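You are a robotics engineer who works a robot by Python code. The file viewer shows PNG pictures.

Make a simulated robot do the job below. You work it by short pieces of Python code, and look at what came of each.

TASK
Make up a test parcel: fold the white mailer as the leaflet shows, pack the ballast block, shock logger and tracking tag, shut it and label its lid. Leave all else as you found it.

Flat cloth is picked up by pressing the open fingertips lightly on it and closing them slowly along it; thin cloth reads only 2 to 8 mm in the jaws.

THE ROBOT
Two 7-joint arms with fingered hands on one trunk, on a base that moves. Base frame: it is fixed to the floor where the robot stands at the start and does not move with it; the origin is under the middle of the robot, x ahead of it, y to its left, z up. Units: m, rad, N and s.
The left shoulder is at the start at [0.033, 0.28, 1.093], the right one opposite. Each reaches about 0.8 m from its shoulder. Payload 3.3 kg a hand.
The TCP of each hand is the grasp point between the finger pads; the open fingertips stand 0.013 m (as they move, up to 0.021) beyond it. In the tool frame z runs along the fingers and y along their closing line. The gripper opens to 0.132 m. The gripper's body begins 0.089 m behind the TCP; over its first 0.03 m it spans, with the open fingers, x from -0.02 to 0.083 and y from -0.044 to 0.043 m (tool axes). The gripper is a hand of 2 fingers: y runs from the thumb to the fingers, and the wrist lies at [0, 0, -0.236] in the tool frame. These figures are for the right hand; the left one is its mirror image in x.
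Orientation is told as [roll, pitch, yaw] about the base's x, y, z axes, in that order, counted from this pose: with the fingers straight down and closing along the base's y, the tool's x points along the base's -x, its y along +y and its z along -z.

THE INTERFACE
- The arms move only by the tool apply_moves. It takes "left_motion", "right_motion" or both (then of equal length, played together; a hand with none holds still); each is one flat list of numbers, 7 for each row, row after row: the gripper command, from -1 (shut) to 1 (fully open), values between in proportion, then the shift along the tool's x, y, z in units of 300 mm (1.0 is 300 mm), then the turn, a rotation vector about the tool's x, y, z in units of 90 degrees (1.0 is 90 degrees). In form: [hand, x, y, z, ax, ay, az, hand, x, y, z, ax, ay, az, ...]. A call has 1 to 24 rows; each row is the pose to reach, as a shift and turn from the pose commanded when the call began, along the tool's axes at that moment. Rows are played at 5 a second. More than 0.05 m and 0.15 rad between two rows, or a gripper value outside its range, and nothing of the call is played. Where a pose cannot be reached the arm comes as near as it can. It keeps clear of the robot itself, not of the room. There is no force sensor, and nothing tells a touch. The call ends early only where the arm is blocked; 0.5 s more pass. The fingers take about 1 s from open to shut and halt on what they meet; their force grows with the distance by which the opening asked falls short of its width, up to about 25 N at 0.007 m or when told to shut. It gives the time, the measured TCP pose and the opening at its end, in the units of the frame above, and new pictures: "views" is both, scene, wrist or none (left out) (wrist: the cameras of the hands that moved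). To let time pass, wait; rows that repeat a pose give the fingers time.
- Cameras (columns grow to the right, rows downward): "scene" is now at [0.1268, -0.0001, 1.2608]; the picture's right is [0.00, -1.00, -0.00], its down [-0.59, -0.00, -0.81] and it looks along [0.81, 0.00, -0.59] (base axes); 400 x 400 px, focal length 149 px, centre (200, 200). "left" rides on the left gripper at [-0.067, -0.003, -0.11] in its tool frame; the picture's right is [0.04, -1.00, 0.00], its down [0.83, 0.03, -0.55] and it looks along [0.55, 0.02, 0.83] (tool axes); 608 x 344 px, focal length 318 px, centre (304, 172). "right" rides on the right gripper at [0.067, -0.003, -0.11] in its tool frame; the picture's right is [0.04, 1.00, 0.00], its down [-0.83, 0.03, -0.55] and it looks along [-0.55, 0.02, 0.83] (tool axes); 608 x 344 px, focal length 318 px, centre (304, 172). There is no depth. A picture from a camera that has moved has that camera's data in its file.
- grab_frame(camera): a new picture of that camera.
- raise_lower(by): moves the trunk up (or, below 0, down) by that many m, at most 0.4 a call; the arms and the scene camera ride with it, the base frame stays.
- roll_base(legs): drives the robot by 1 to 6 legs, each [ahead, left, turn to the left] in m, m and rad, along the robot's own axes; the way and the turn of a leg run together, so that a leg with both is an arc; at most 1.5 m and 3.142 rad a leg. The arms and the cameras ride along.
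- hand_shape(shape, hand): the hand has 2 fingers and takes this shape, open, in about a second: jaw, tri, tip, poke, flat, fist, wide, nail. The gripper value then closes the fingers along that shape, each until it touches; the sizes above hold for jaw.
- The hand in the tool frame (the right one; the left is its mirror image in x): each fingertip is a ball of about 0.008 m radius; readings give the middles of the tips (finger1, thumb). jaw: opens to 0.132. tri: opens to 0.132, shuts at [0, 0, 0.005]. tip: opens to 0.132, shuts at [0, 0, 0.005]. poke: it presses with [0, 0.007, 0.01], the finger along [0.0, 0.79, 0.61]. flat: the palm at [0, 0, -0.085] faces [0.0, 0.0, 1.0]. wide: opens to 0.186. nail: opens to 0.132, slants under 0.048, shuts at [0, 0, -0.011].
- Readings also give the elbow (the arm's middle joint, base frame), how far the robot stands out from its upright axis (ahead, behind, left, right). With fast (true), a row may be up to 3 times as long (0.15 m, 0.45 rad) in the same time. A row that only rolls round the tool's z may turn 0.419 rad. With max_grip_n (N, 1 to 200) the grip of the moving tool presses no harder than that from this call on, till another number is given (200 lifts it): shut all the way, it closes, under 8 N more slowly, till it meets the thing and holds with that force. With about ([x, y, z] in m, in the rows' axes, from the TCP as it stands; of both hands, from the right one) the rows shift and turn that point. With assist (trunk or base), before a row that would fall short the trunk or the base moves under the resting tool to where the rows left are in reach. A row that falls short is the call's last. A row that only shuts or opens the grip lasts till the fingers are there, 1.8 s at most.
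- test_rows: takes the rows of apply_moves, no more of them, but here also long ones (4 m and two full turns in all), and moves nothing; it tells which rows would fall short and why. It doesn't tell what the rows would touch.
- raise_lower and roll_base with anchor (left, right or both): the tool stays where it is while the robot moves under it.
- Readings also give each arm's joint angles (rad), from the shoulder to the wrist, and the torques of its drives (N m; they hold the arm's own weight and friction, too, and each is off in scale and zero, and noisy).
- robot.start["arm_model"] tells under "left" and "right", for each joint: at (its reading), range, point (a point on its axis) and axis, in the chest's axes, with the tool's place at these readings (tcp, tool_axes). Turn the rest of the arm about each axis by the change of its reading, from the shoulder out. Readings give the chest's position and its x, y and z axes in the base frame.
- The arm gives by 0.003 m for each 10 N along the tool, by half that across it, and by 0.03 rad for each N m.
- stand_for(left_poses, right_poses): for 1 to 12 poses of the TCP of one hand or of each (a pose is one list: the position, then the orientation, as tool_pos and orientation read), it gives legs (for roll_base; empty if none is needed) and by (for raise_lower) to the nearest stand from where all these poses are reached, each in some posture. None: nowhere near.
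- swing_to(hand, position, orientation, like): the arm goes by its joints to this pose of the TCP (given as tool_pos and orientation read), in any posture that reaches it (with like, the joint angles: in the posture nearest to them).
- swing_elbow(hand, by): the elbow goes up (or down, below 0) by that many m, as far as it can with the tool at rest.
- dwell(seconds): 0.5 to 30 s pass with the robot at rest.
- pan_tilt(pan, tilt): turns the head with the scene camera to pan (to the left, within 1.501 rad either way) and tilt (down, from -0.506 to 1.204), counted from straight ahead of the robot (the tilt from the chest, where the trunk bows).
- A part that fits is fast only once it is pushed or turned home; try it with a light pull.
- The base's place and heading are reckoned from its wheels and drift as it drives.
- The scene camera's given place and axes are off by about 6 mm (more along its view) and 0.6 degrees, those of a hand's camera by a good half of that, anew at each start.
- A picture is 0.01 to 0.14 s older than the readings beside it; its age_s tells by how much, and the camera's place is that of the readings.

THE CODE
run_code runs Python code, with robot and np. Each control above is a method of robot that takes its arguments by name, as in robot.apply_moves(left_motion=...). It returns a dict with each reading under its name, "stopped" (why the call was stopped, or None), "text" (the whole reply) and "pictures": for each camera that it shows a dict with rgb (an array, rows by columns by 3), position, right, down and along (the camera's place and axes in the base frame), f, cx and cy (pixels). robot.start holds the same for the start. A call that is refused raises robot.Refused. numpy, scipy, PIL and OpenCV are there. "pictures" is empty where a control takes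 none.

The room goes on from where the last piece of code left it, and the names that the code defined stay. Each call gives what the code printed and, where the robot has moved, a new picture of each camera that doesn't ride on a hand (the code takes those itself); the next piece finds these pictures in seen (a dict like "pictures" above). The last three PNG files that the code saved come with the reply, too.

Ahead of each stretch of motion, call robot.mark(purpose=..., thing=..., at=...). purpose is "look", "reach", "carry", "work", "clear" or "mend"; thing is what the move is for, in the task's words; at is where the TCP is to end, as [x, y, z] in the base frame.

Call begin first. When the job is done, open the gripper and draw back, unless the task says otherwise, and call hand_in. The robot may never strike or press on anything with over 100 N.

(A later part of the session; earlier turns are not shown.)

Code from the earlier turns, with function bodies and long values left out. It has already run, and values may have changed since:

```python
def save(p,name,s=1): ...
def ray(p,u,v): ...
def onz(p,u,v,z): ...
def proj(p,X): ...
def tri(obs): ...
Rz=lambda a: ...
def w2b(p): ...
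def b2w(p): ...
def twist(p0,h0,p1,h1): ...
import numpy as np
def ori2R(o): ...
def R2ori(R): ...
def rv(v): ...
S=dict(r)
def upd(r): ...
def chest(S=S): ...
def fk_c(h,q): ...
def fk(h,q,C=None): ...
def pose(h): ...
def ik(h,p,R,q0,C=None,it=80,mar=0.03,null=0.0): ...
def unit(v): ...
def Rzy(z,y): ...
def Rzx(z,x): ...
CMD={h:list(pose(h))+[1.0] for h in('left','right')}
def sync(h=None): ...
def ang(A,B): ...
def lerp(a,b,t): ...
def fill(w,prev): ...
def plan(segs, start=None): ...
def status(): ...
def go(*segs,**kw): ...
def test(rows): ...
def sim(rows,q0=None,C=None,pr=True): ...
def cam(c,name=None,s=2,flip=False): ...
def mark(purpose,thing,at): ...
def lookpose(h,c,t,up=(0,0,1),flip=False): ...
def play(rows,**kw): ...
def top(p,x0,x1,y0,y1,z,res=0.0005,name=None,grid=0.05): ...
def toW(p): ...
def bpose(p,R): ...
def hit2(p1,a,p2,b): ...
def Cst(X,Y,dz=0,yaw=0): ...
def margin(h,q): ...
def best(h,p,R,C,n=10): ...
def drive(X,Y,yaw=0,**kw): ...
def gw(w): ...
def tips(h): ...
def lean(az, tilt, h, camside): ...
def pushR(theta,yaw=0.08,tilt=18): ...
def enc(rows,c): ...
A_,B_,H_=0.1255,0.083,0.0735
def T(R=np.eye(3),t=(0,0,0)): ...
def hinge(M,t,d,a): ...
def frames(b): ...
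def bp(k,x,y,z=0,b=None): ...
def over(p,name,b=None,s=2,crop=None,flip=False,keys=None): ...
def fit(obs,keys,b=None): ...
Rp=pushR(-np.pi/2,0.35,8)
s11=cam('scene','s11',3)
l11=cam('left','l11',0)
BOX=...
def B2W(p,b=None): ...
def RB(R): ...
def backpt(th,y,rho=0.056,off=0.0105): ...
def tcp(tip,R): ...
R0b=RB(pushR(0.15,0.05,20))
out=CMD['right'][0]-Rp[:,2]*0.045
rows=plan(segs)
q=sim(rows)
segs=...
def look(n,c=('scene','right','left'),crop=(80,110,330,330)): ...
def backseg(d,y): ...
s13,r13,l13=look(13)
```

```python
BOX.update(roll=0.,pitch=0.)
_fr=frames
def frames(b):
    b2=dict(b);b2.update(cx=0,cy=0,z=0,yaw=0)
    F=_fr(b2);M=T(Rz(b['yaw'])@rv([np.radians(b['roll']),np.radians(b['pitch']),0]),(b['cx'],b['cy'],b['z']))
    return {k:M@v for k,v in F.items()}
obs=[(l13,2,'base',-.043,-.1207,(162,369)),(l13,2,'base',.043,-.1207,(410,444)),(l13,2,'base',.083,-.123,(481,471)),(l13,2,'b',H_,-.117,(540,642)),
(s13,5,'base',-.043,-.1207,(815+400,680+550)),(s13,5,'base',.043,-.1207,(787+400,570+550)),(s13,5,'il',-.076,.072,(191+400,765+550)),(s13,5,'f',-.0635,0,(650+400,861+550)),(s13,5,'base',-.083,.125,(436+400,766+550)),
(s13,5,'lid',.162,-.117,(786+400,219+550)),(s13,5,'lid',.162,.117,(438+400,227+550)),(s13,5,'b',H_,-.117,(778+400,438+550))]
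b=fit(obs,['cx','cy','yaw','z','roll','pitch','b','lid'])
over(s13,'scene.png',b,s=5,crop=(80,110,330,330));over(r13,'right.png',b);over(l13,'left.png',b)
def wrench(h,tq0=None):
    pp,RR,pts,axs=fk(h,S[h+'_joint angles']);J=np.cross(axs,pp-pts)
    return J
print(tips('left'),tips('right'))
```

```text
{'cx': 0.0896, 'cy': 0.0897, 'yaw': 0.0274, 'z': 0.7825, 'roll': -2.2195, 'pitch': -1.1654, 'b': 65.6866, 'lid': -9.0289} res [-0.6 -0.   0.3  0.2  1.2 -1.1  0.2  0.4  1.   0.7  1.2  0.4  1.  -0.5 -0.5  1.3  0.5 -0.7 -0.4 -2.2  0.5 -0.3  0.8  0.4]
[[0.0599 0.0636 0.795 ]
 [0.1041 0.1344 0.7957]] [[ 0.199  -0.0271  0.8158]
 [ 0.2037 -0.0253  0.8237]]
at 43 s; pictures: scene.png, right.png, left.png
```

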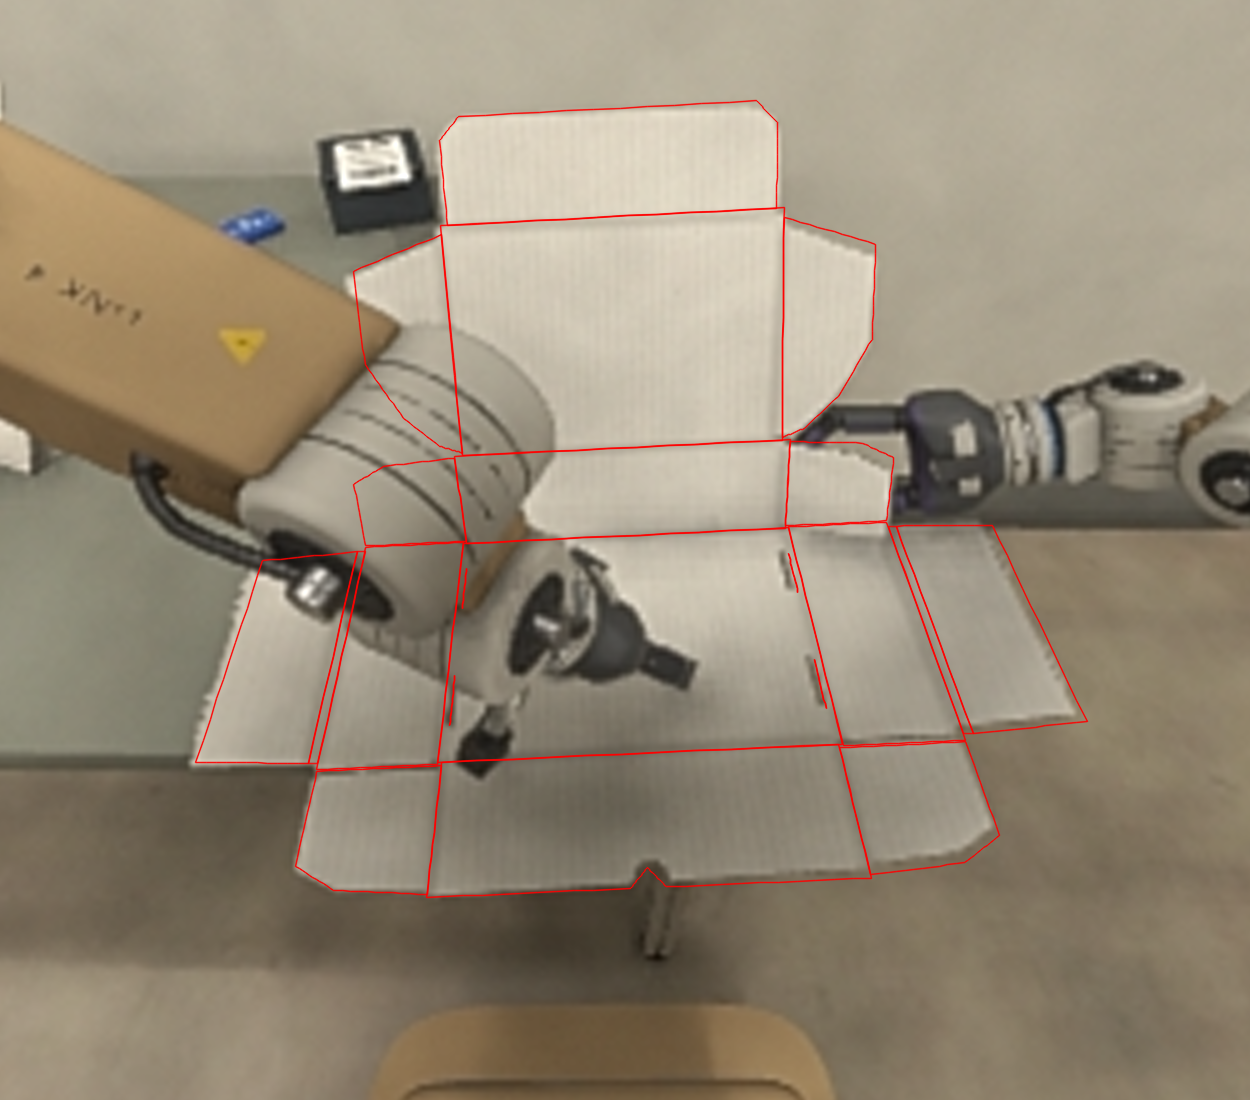

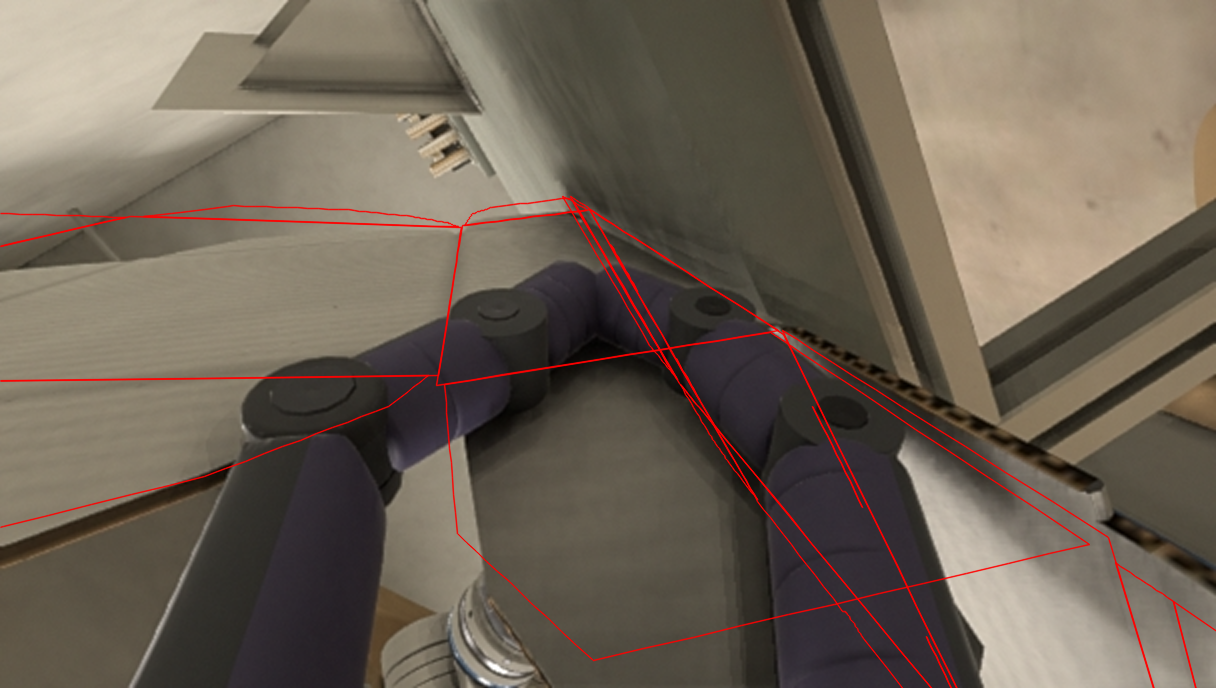

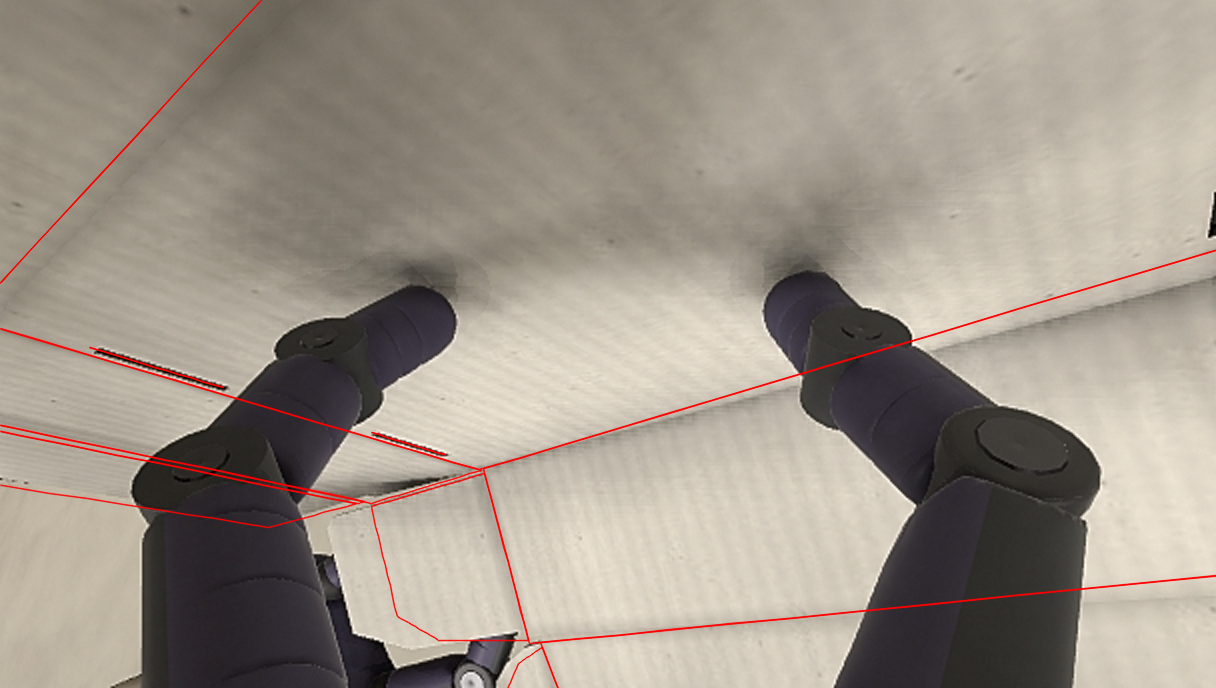

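```python
BOX=dict(b);BOX.update(roll=0,pitch=0,z=0.783,yaw=0.035,cx=0.089)
def backseg(d,y,rho,yaw): return dict(right=(backpt(np.radians(d),y,rho=rho),RB(pushR(np.radians(min(d,115)),yaw,20))))
segs=[dict(left=([0.075,0.098,0.787],),**backseg(72,-0.112,0.047,0.1)),backseg(85,-0.105,0.052,0.03),backseg(100,-0.1,0.055,-0.05),backseg(115,-0.097,0.056,-0.1),backseg(128,-0.097,0.056,-0.12)]
rows=plan(segs);sim(rows);test(rows)
r=play(rows);status()
BOX['b']=128;BOX['lid']=-10
s14,r14,l14=look(14,crop=(80,40,330,330))
```

```text
right maxerr 0.0000 at 7/9 qend [ 1.61  0.6  -2.36  1.23  0.48  1.01 -2.09]
left maxerr 0.0000 at 1/9 qend [ 1.87 -0.08 -1.96  1.96 -1.04 -0.45  1.42]
every row is in reach
left fingertips at the last pose, as now bent (base frame): [[0.393, 0.457, 0.78], [0.477, 0.46, 0.781]]
right fingertips at the last pose, as now bent (base frame): [[0.392, 0.345, 0.828], [0.391, 0.349, 0.838]]
left p [0.0778 0.0961 0.7974] err [ 2.8 -1.9 10.4] aerr 0.013 w 0.0763 q [1.894, -0.079, -1.936, 1.976, -1.054, -0.445, 1.447] tq [0.62, -0.68, -2.68, 1.31, -0.53, 2.9, -0.04]
right p [ 0.1521 -0.0061  0.8358] err [ 3.  -0.8  2.2] aerr 0.019 w 0.0 q [1.611, 0.632, -2.306, 1.26, 0.38, 1.004, -2.166] tq [8.48, -3.0, 1.78, 1.73, 0.23, 1.75, 0.2]
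at 45 s; pictures: scene, scene.png, right.png, left.png
```

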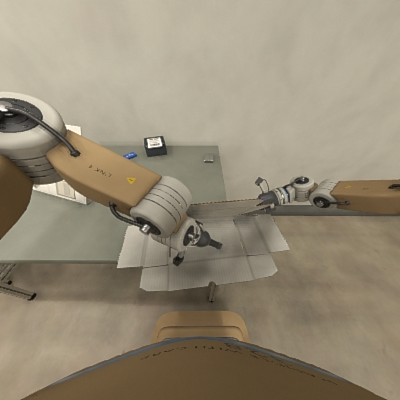

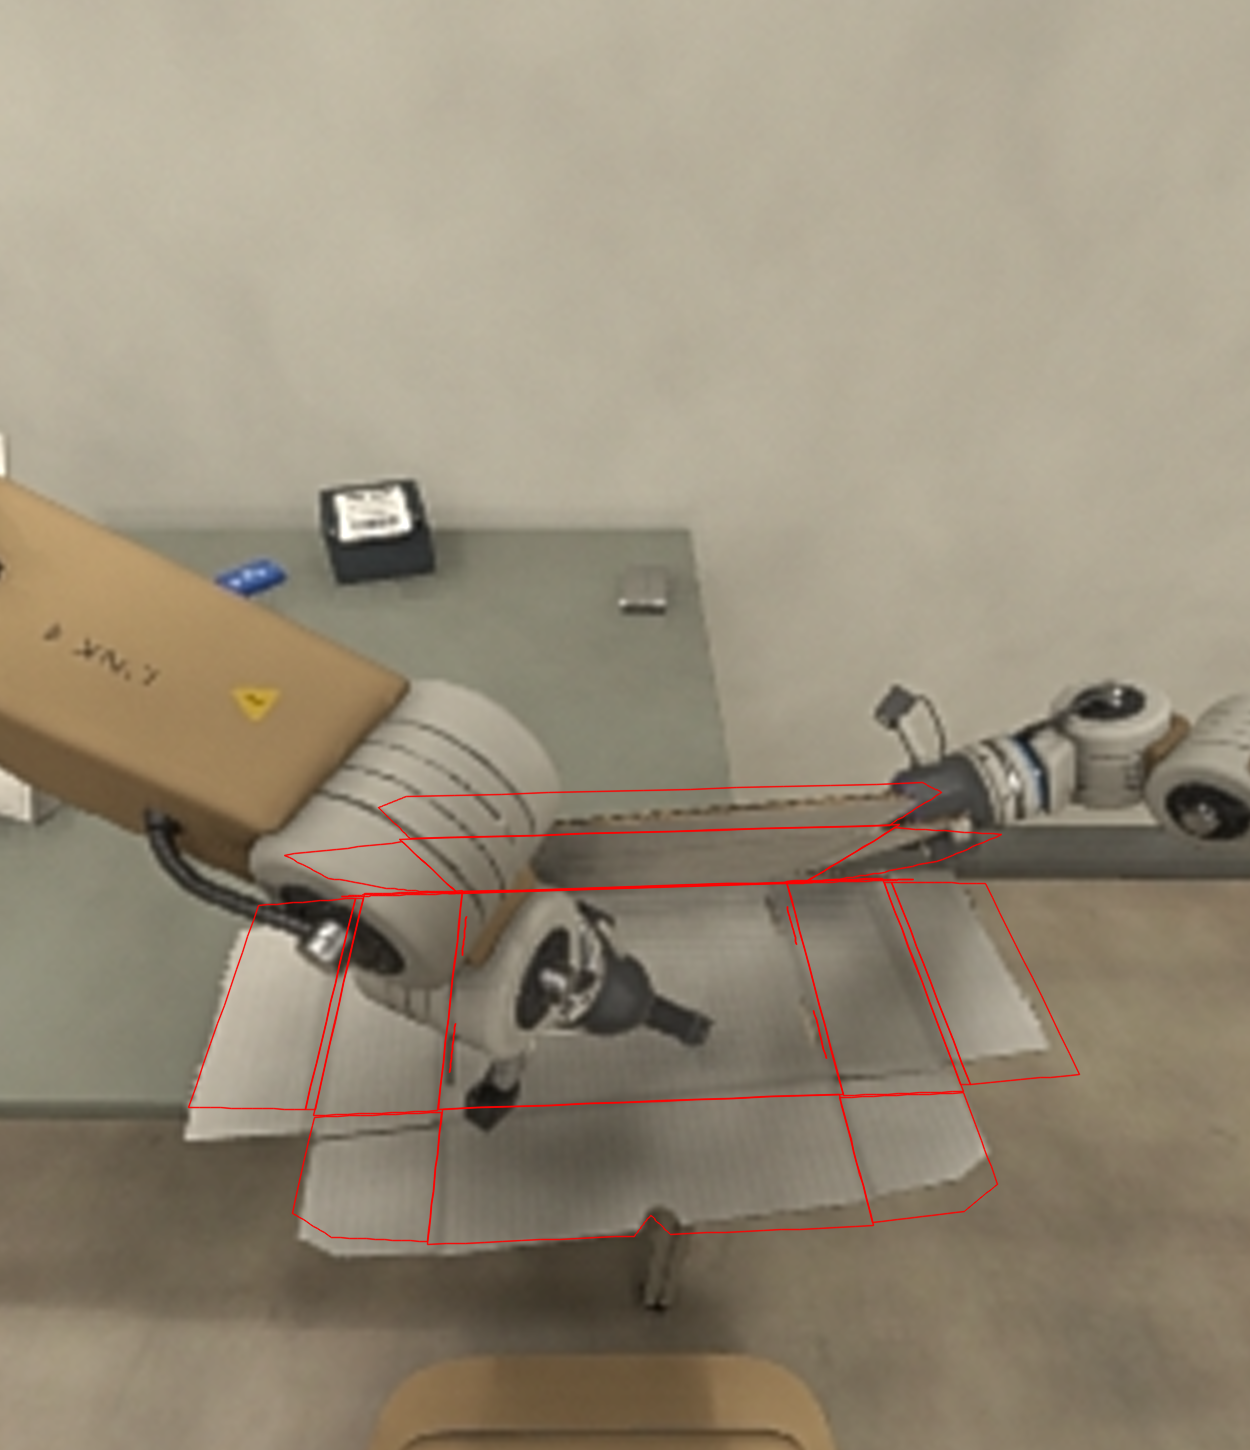

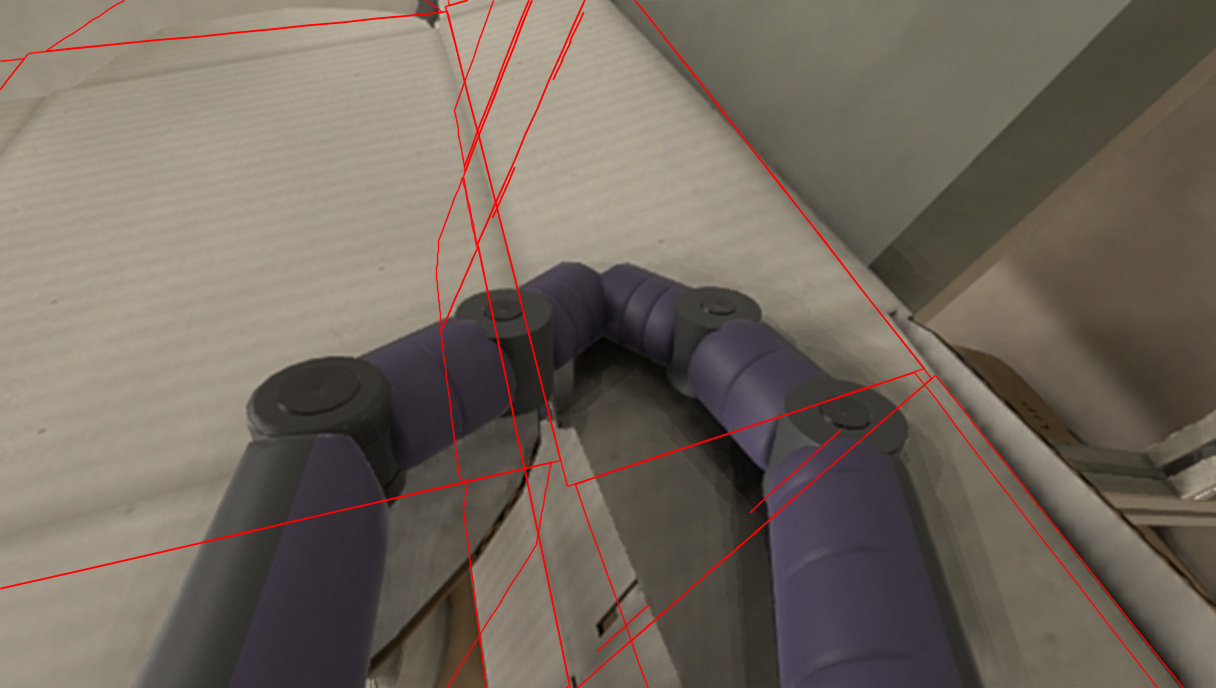

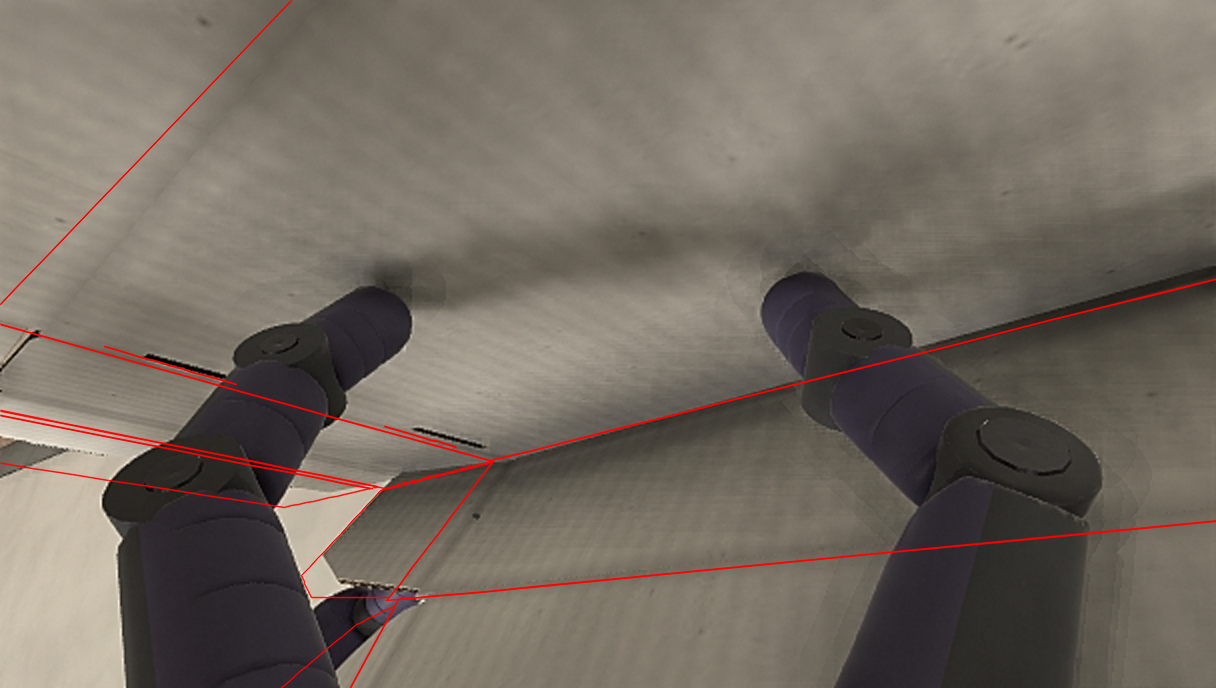

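```python
BOX.update(yaw=0.09,cx=0.088,cy=0.094)
mark('clear','white mailer (back wall)',backpt(np.radians(70),-0.115))
def backseg(d,y,rho,yaw): return dict(right=(backpt(np.radians(d),y,rho=rho,off=0.013),RB(pushR(np.radians(min(d,115)),yaw,20))))
r=go(backseg(110,-0.105,0.056,0),backseg(90,-0.112,0.056,0.08),backseg(72,-0.118,0.056,0.15));status()
BOX['b']=85;BOX['lid']=0
s15,r15,l15=look(15,crop=(80,40,330,330))
```

```text
left p [0.0767 0.0918 0.7975] err [ 1.7 -6.2 10.5] aerr 0.016 w 0.0754 q [1.892, -0.08, -1.936, 1.974, -1.049, -0.445, 1.443] tq [0.92, 1.62, -4.23, 1.33, -1.8, 2.59, -0.14]
right p [ 0.2105 -0.0147  0.8328] err [-0.3 -1.3  0.6] aerr 0.007 w 0.0 q [1.503, 0.656, -2.059, 1.169, 0.145, 0.913, -1.592] tq [10.63, -0.69, 4.56, -0.96, 0.85, 0.16, 0.05]
at 47 s; pictures: scene, scene.png, right.png, left.png
```

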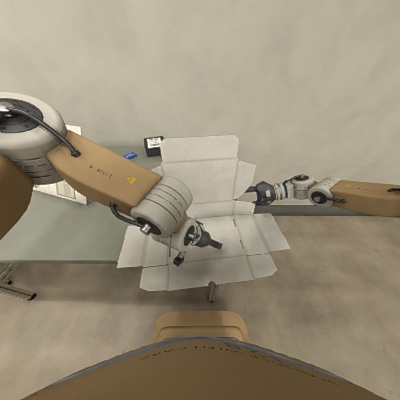

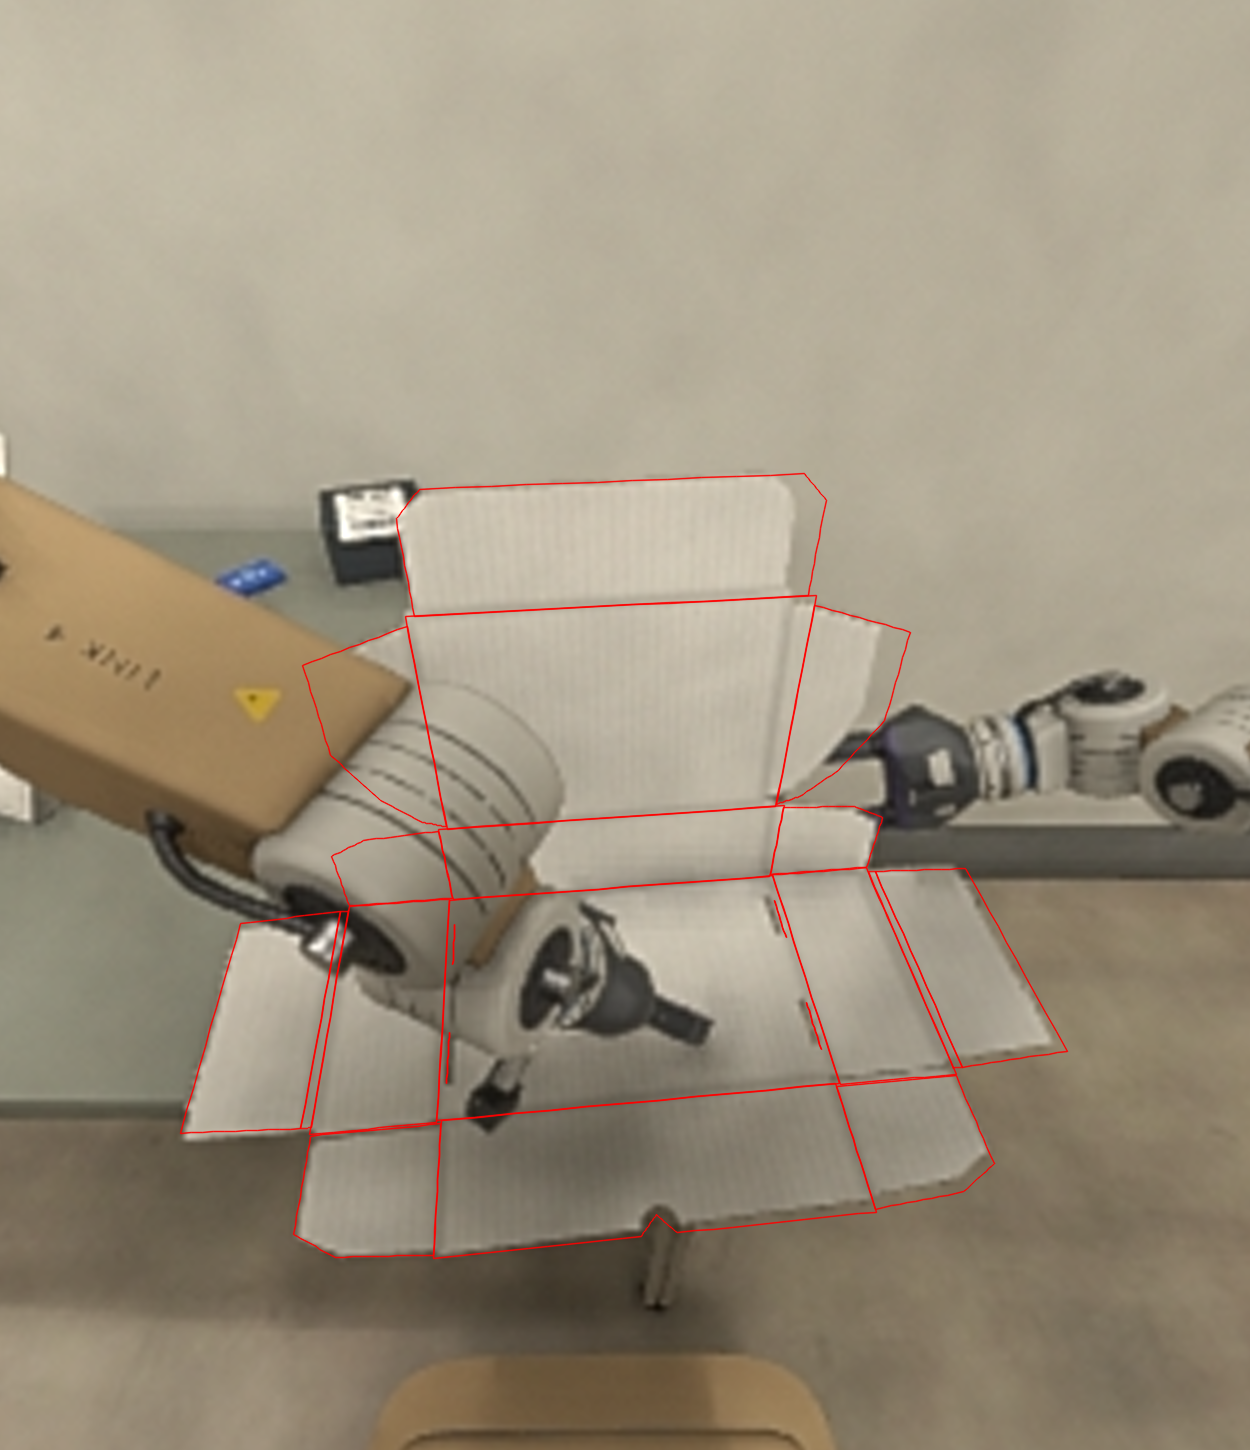

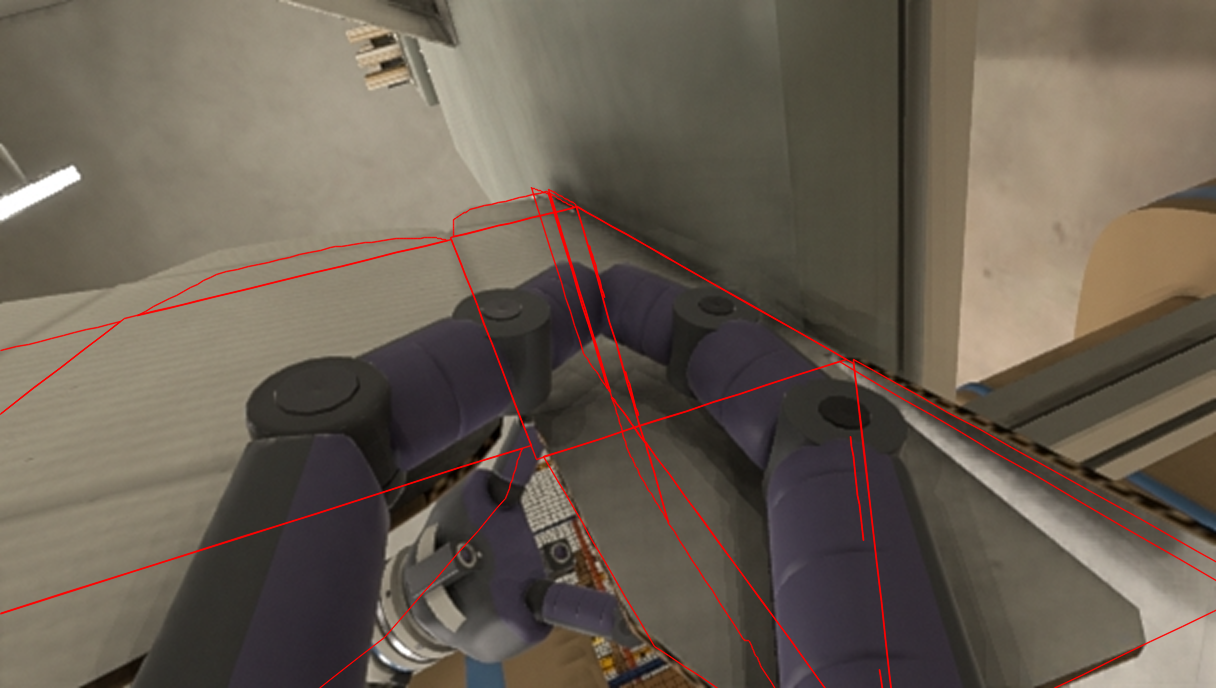

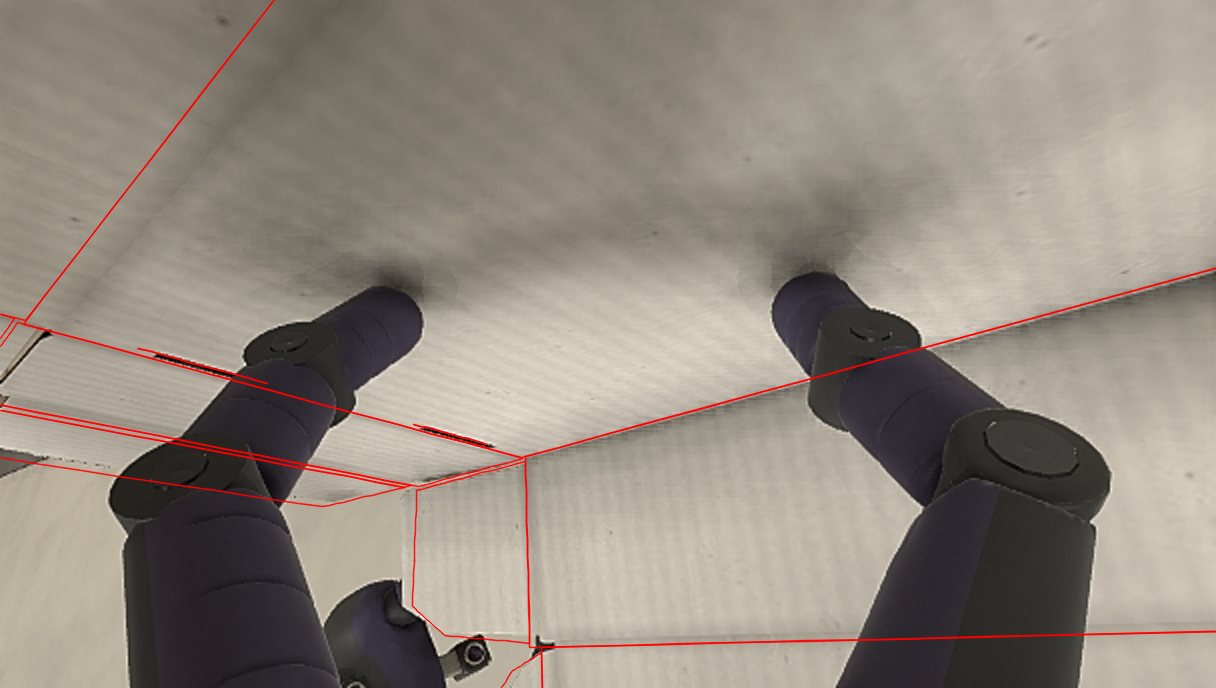

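```python
def sp(u,v,crop=(80,40)): return (u+crop[0]*5,v+crop[1]*5)
obs=[(l15,2,'base',-.043,-.1207,(194,364)),(l15,2,'base',.043,-.1207,(456,438)),(l15,2,'b',H_,-.117,(553,647)),
(s15,5,'base',-.043,-.1207,sp(810,1023)),(s15,5,'base',.043,-.1207,sp(773,915)),(s15,5,'il',-.076,.072,sp(185,1140)),(s15,5,'f',-.0635,0,sp(660,1207)),(s15,5,'base',-.083,.125,sp(438,1124)),
(s15,5,'lid',.162,-.117,sp(795,594)),(s15,5,'b',H_,-.117,sp(772,798))]
BOX=fit(obs,['cx','cy','yaw','b','lid'])
def frontseg(d,y=-0.075,rho=0.06,off=0.011,a=0.5,k=0.15):
    th=np.radians(d);u=np.array([-np.cos(th),0,np.sin(th)]);n=np.array([np.sin(th),0,np.cos(th)])
    R=RB(Rzx(-a*u+np.array([0,0.86,0])+k*n,-n))
    tip=B2W(np.array([-B_,y,0])+rho*u-off*n)
    return dict(right=(tcp(tip,R),R))
RL3=RB(lean(np.radians(-12),np.radians(15),'left','under'))
pL3=B2W([0.018,0.025,0.0]);
Rf0=frontseg(0)['right'][1]
segsA=[dict(right=(B2W([0.13,-0.23,0.075]),RB(pushR(0.9,0.2,20))),left=(np.r_[CMD['left'][0][:2],0.808],)),
 dict(right=(B2W([-0.11,-0.24,0.06]),RB(pushR(0.1,0.4,12))),left=(np.r_[pL3[:2],0.808],RL3)),
 dict(right=(B2W([-0.185,-0.17,0.005]),RB(pushR(0,0.5,0))),left=(np.r_[pL3[:2],0.798],)),
 dict(right=(B2W([-0.175,-0.125,-0.025]),Rf0),left=(np.r_[pL3[:2],0.789],)),
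 frontseg(0,off=0.02)]
segsB=[frontseg(d) for d in(0,20,40,60,80,100,118,135)]
rows=plan(segsA+segsB);q=sim(rows);print(np.round(q['right'][::4],2));test(rows)
```

```text
{'cx': 0.085, 'cy': 0.0946, 'yaw': 0.0996, 'b': 80.0476, 'lid': 1.0764} res [ 3.2  0.4 -2.9 -2.6 -0.1 -1.1  0.8  1.   1.2  1.2 -1.6  0.6 -0.3  2.7 -0.1  0.8  2.  -1.7 -0.   1. ]
right maxerr 0.0002 at 2/39 qend [ 1.62  0.75 -1.97  1.65 -0.43  0.86  1.66]
left maxerr 0.0001 at 0/39 qend [ 1.88 -0.16 -1.91  1.58 -1.2  -0.02  1.63]
[[ 1.49  0.68 -2.02  1.07  0.1   1.02 -1.49]
 [ 1.47  1.01 -1.92  1.33 -0.05  1.03 -1.18]
 [ 1.26  1.48 -1.9   1.91  0.04  0.81 -0.86]
 [ 0.77  1.29 -2.24  1.99  0.8   0.72 -0.9 ]
 [ 0.61  0.87 -2.13  1.77  1.01  0.59 -0.85]
 [ 0.8   1.06 -2.2   2.14  0.77  0.32 -0.73]
 [ 1.1   1.22 -2.19  2.4   0.39  0.01 -0.22]
 [ 1.49  1.21 -2.09  2.41 -0.07 -0.02  0.6 ]
 [ 1.67  1.04 -2.01  2.18 -0.32  0.3   1.22]
 [ 1.66  0.85 -1.98  1.84 -0.4   0.67  1.55]]
every row is in reach
left fingertips at the last pose, as now bent (base frame): [[0.426, 0.43, 0.782], [0.506, 0.474, 0.782]]
right fingertips at the last pose, as now bent (base frame): [[0.35, 0.441, 0.838], [0.342, 0.442, 0.832]]
at 47 s; pictures: scene
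```

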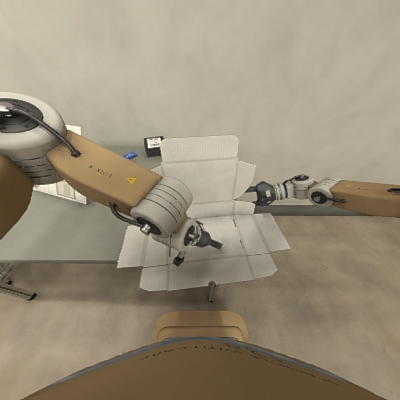

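```python
def backseg(d,y,rho,yaw,off=0.0105): return dict(right=(backpt(np.radians(d),y,rho=rho,off=off),RB(pushR(np.radians(min(d,122)),yaw,20))))
mark('work','white mailer (set the back wall upright)',backpt(np.radians(137),-0.1))
r=go(backseg(82,-0.1,0.058,0.05),backseg(100,-0.098,0.058,-0.03),backseg(118,-0.098,0.058,-0.08),backseg(137,-0.098,0.058,-0.1));status()
BOX['b']=137;BOX['lid']=-20
s16,r16,l16=look(16,crop=(80,40,330,330))
```

```text
left p [0.0786 0.0967 0.7964] err [ 3.6 -1.3  9.4] aerr 0.015 w 0.0597 q [1.894, -0.086, -1.937, 1.972, -1.058, -0.445, 1.449] tq [0.68, 0.88, -3.04, 1.85, -0.63, 2.75, 0.01]
right p [0.1471 0.0002 0.8341] err [ 4.9 -1.6  3.9] aerr 0.018 w 0.0 q [1.606, 0.595, -2.335, 1.23, 0.438, 1.031, -2.262] tq [7.83, -1.48, 0.6, 2.05, 0.1, 1.97, 0.1]
at 51 s; pictures: scene, scene.png, right.png, left.png
```

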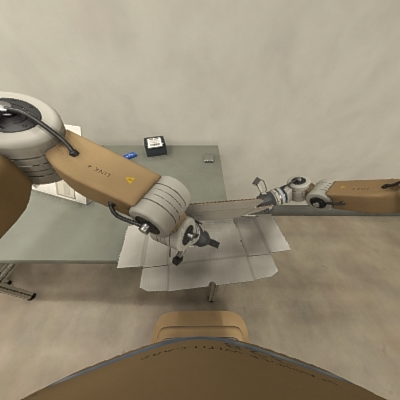

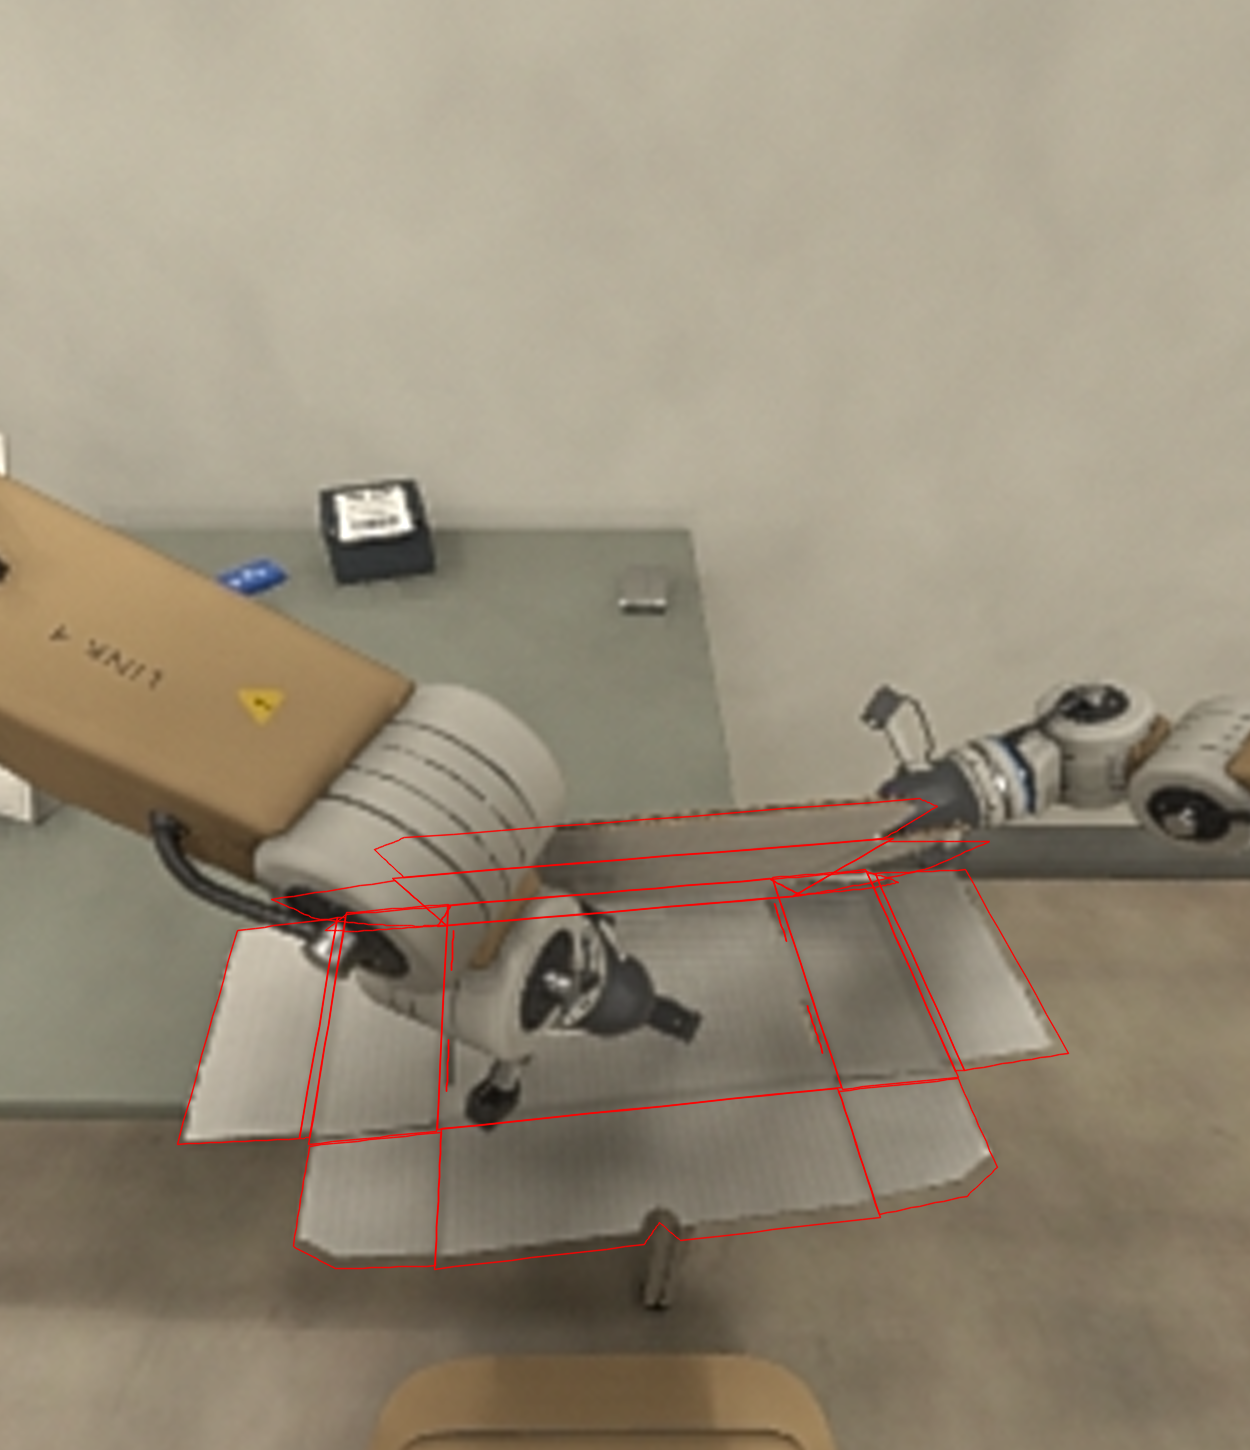

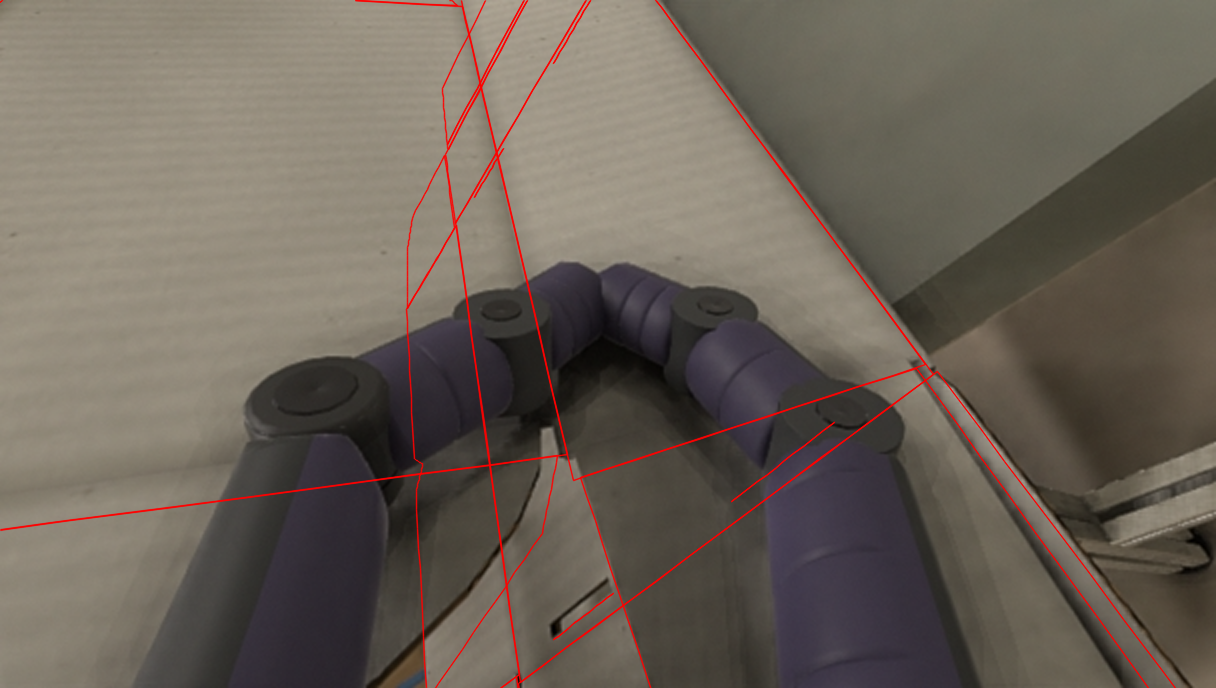

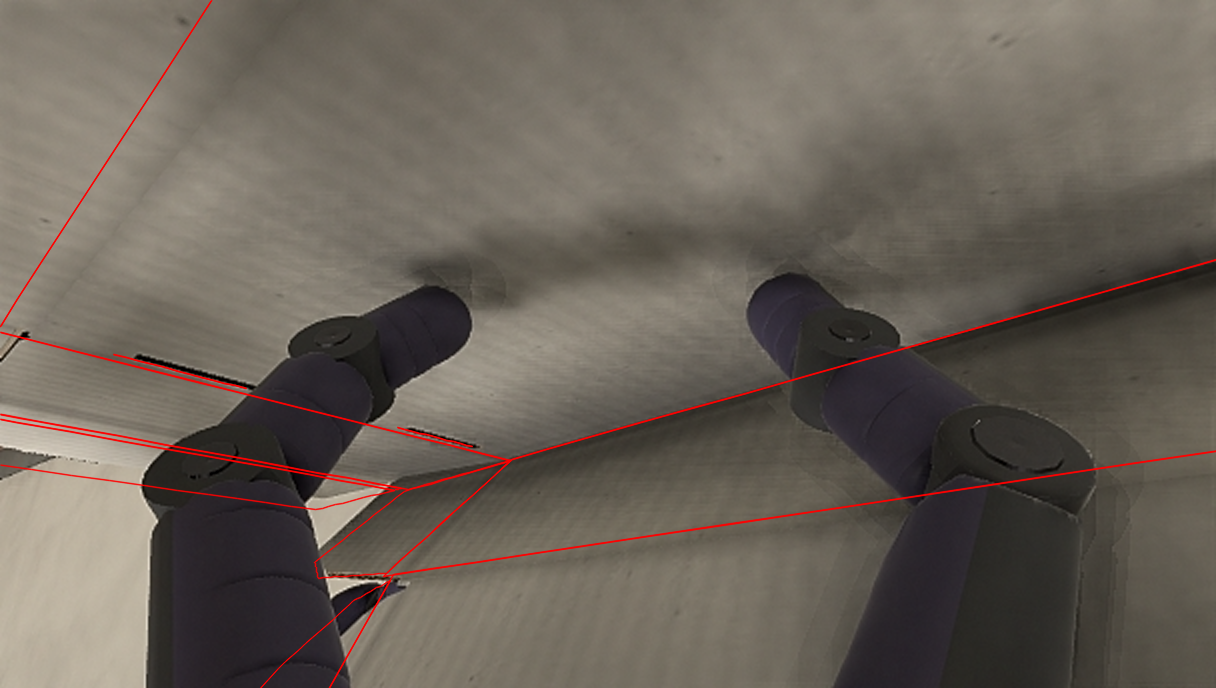

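```python
mark('clear','white mailer (back wall)',B2W([0.13,-0.23,0.075]))
r=go(backseg(115,-0.104,0.058,0,0.013),backseg(95,-0.115,0.058,0.08,0.013),backseg(78,-0.14,0.06,0.15,0.013),dict(right=(B2W([0.12,-0.23,0.07]),RB(pushR(1.0,0.2,20)))));status()
BOX['b']=87;BOX['lid']=0
s17,r17,l17=look(17,crop=(80,40,330,330))
```

```text
left p [0.0761 0.0921 0.797 ] err [ 1.1 -5.9 10. ] aerr 0.016 w 0.0716 q [1.89, -0.08, -1.936, 1.972, -1.047, -0.447, 1.442] tq [1.04, 2.34, -5.0, 1.47, -2.46, 2.79, -0.13]
right p [ 0.2253 -0.125   0.8537] err [-1.9 -2.6  0.7] aerr 0.011 w 0.0 q [1.499, 0.778, -1.997, 0.962, 0.065, 1.201, -1.401] tq [10.87, -0.01, 3.75, -1.56, 0.82, 0.07, -0.02]
at 54 s; pictures: scene, scene.png, right.png, left.png
```

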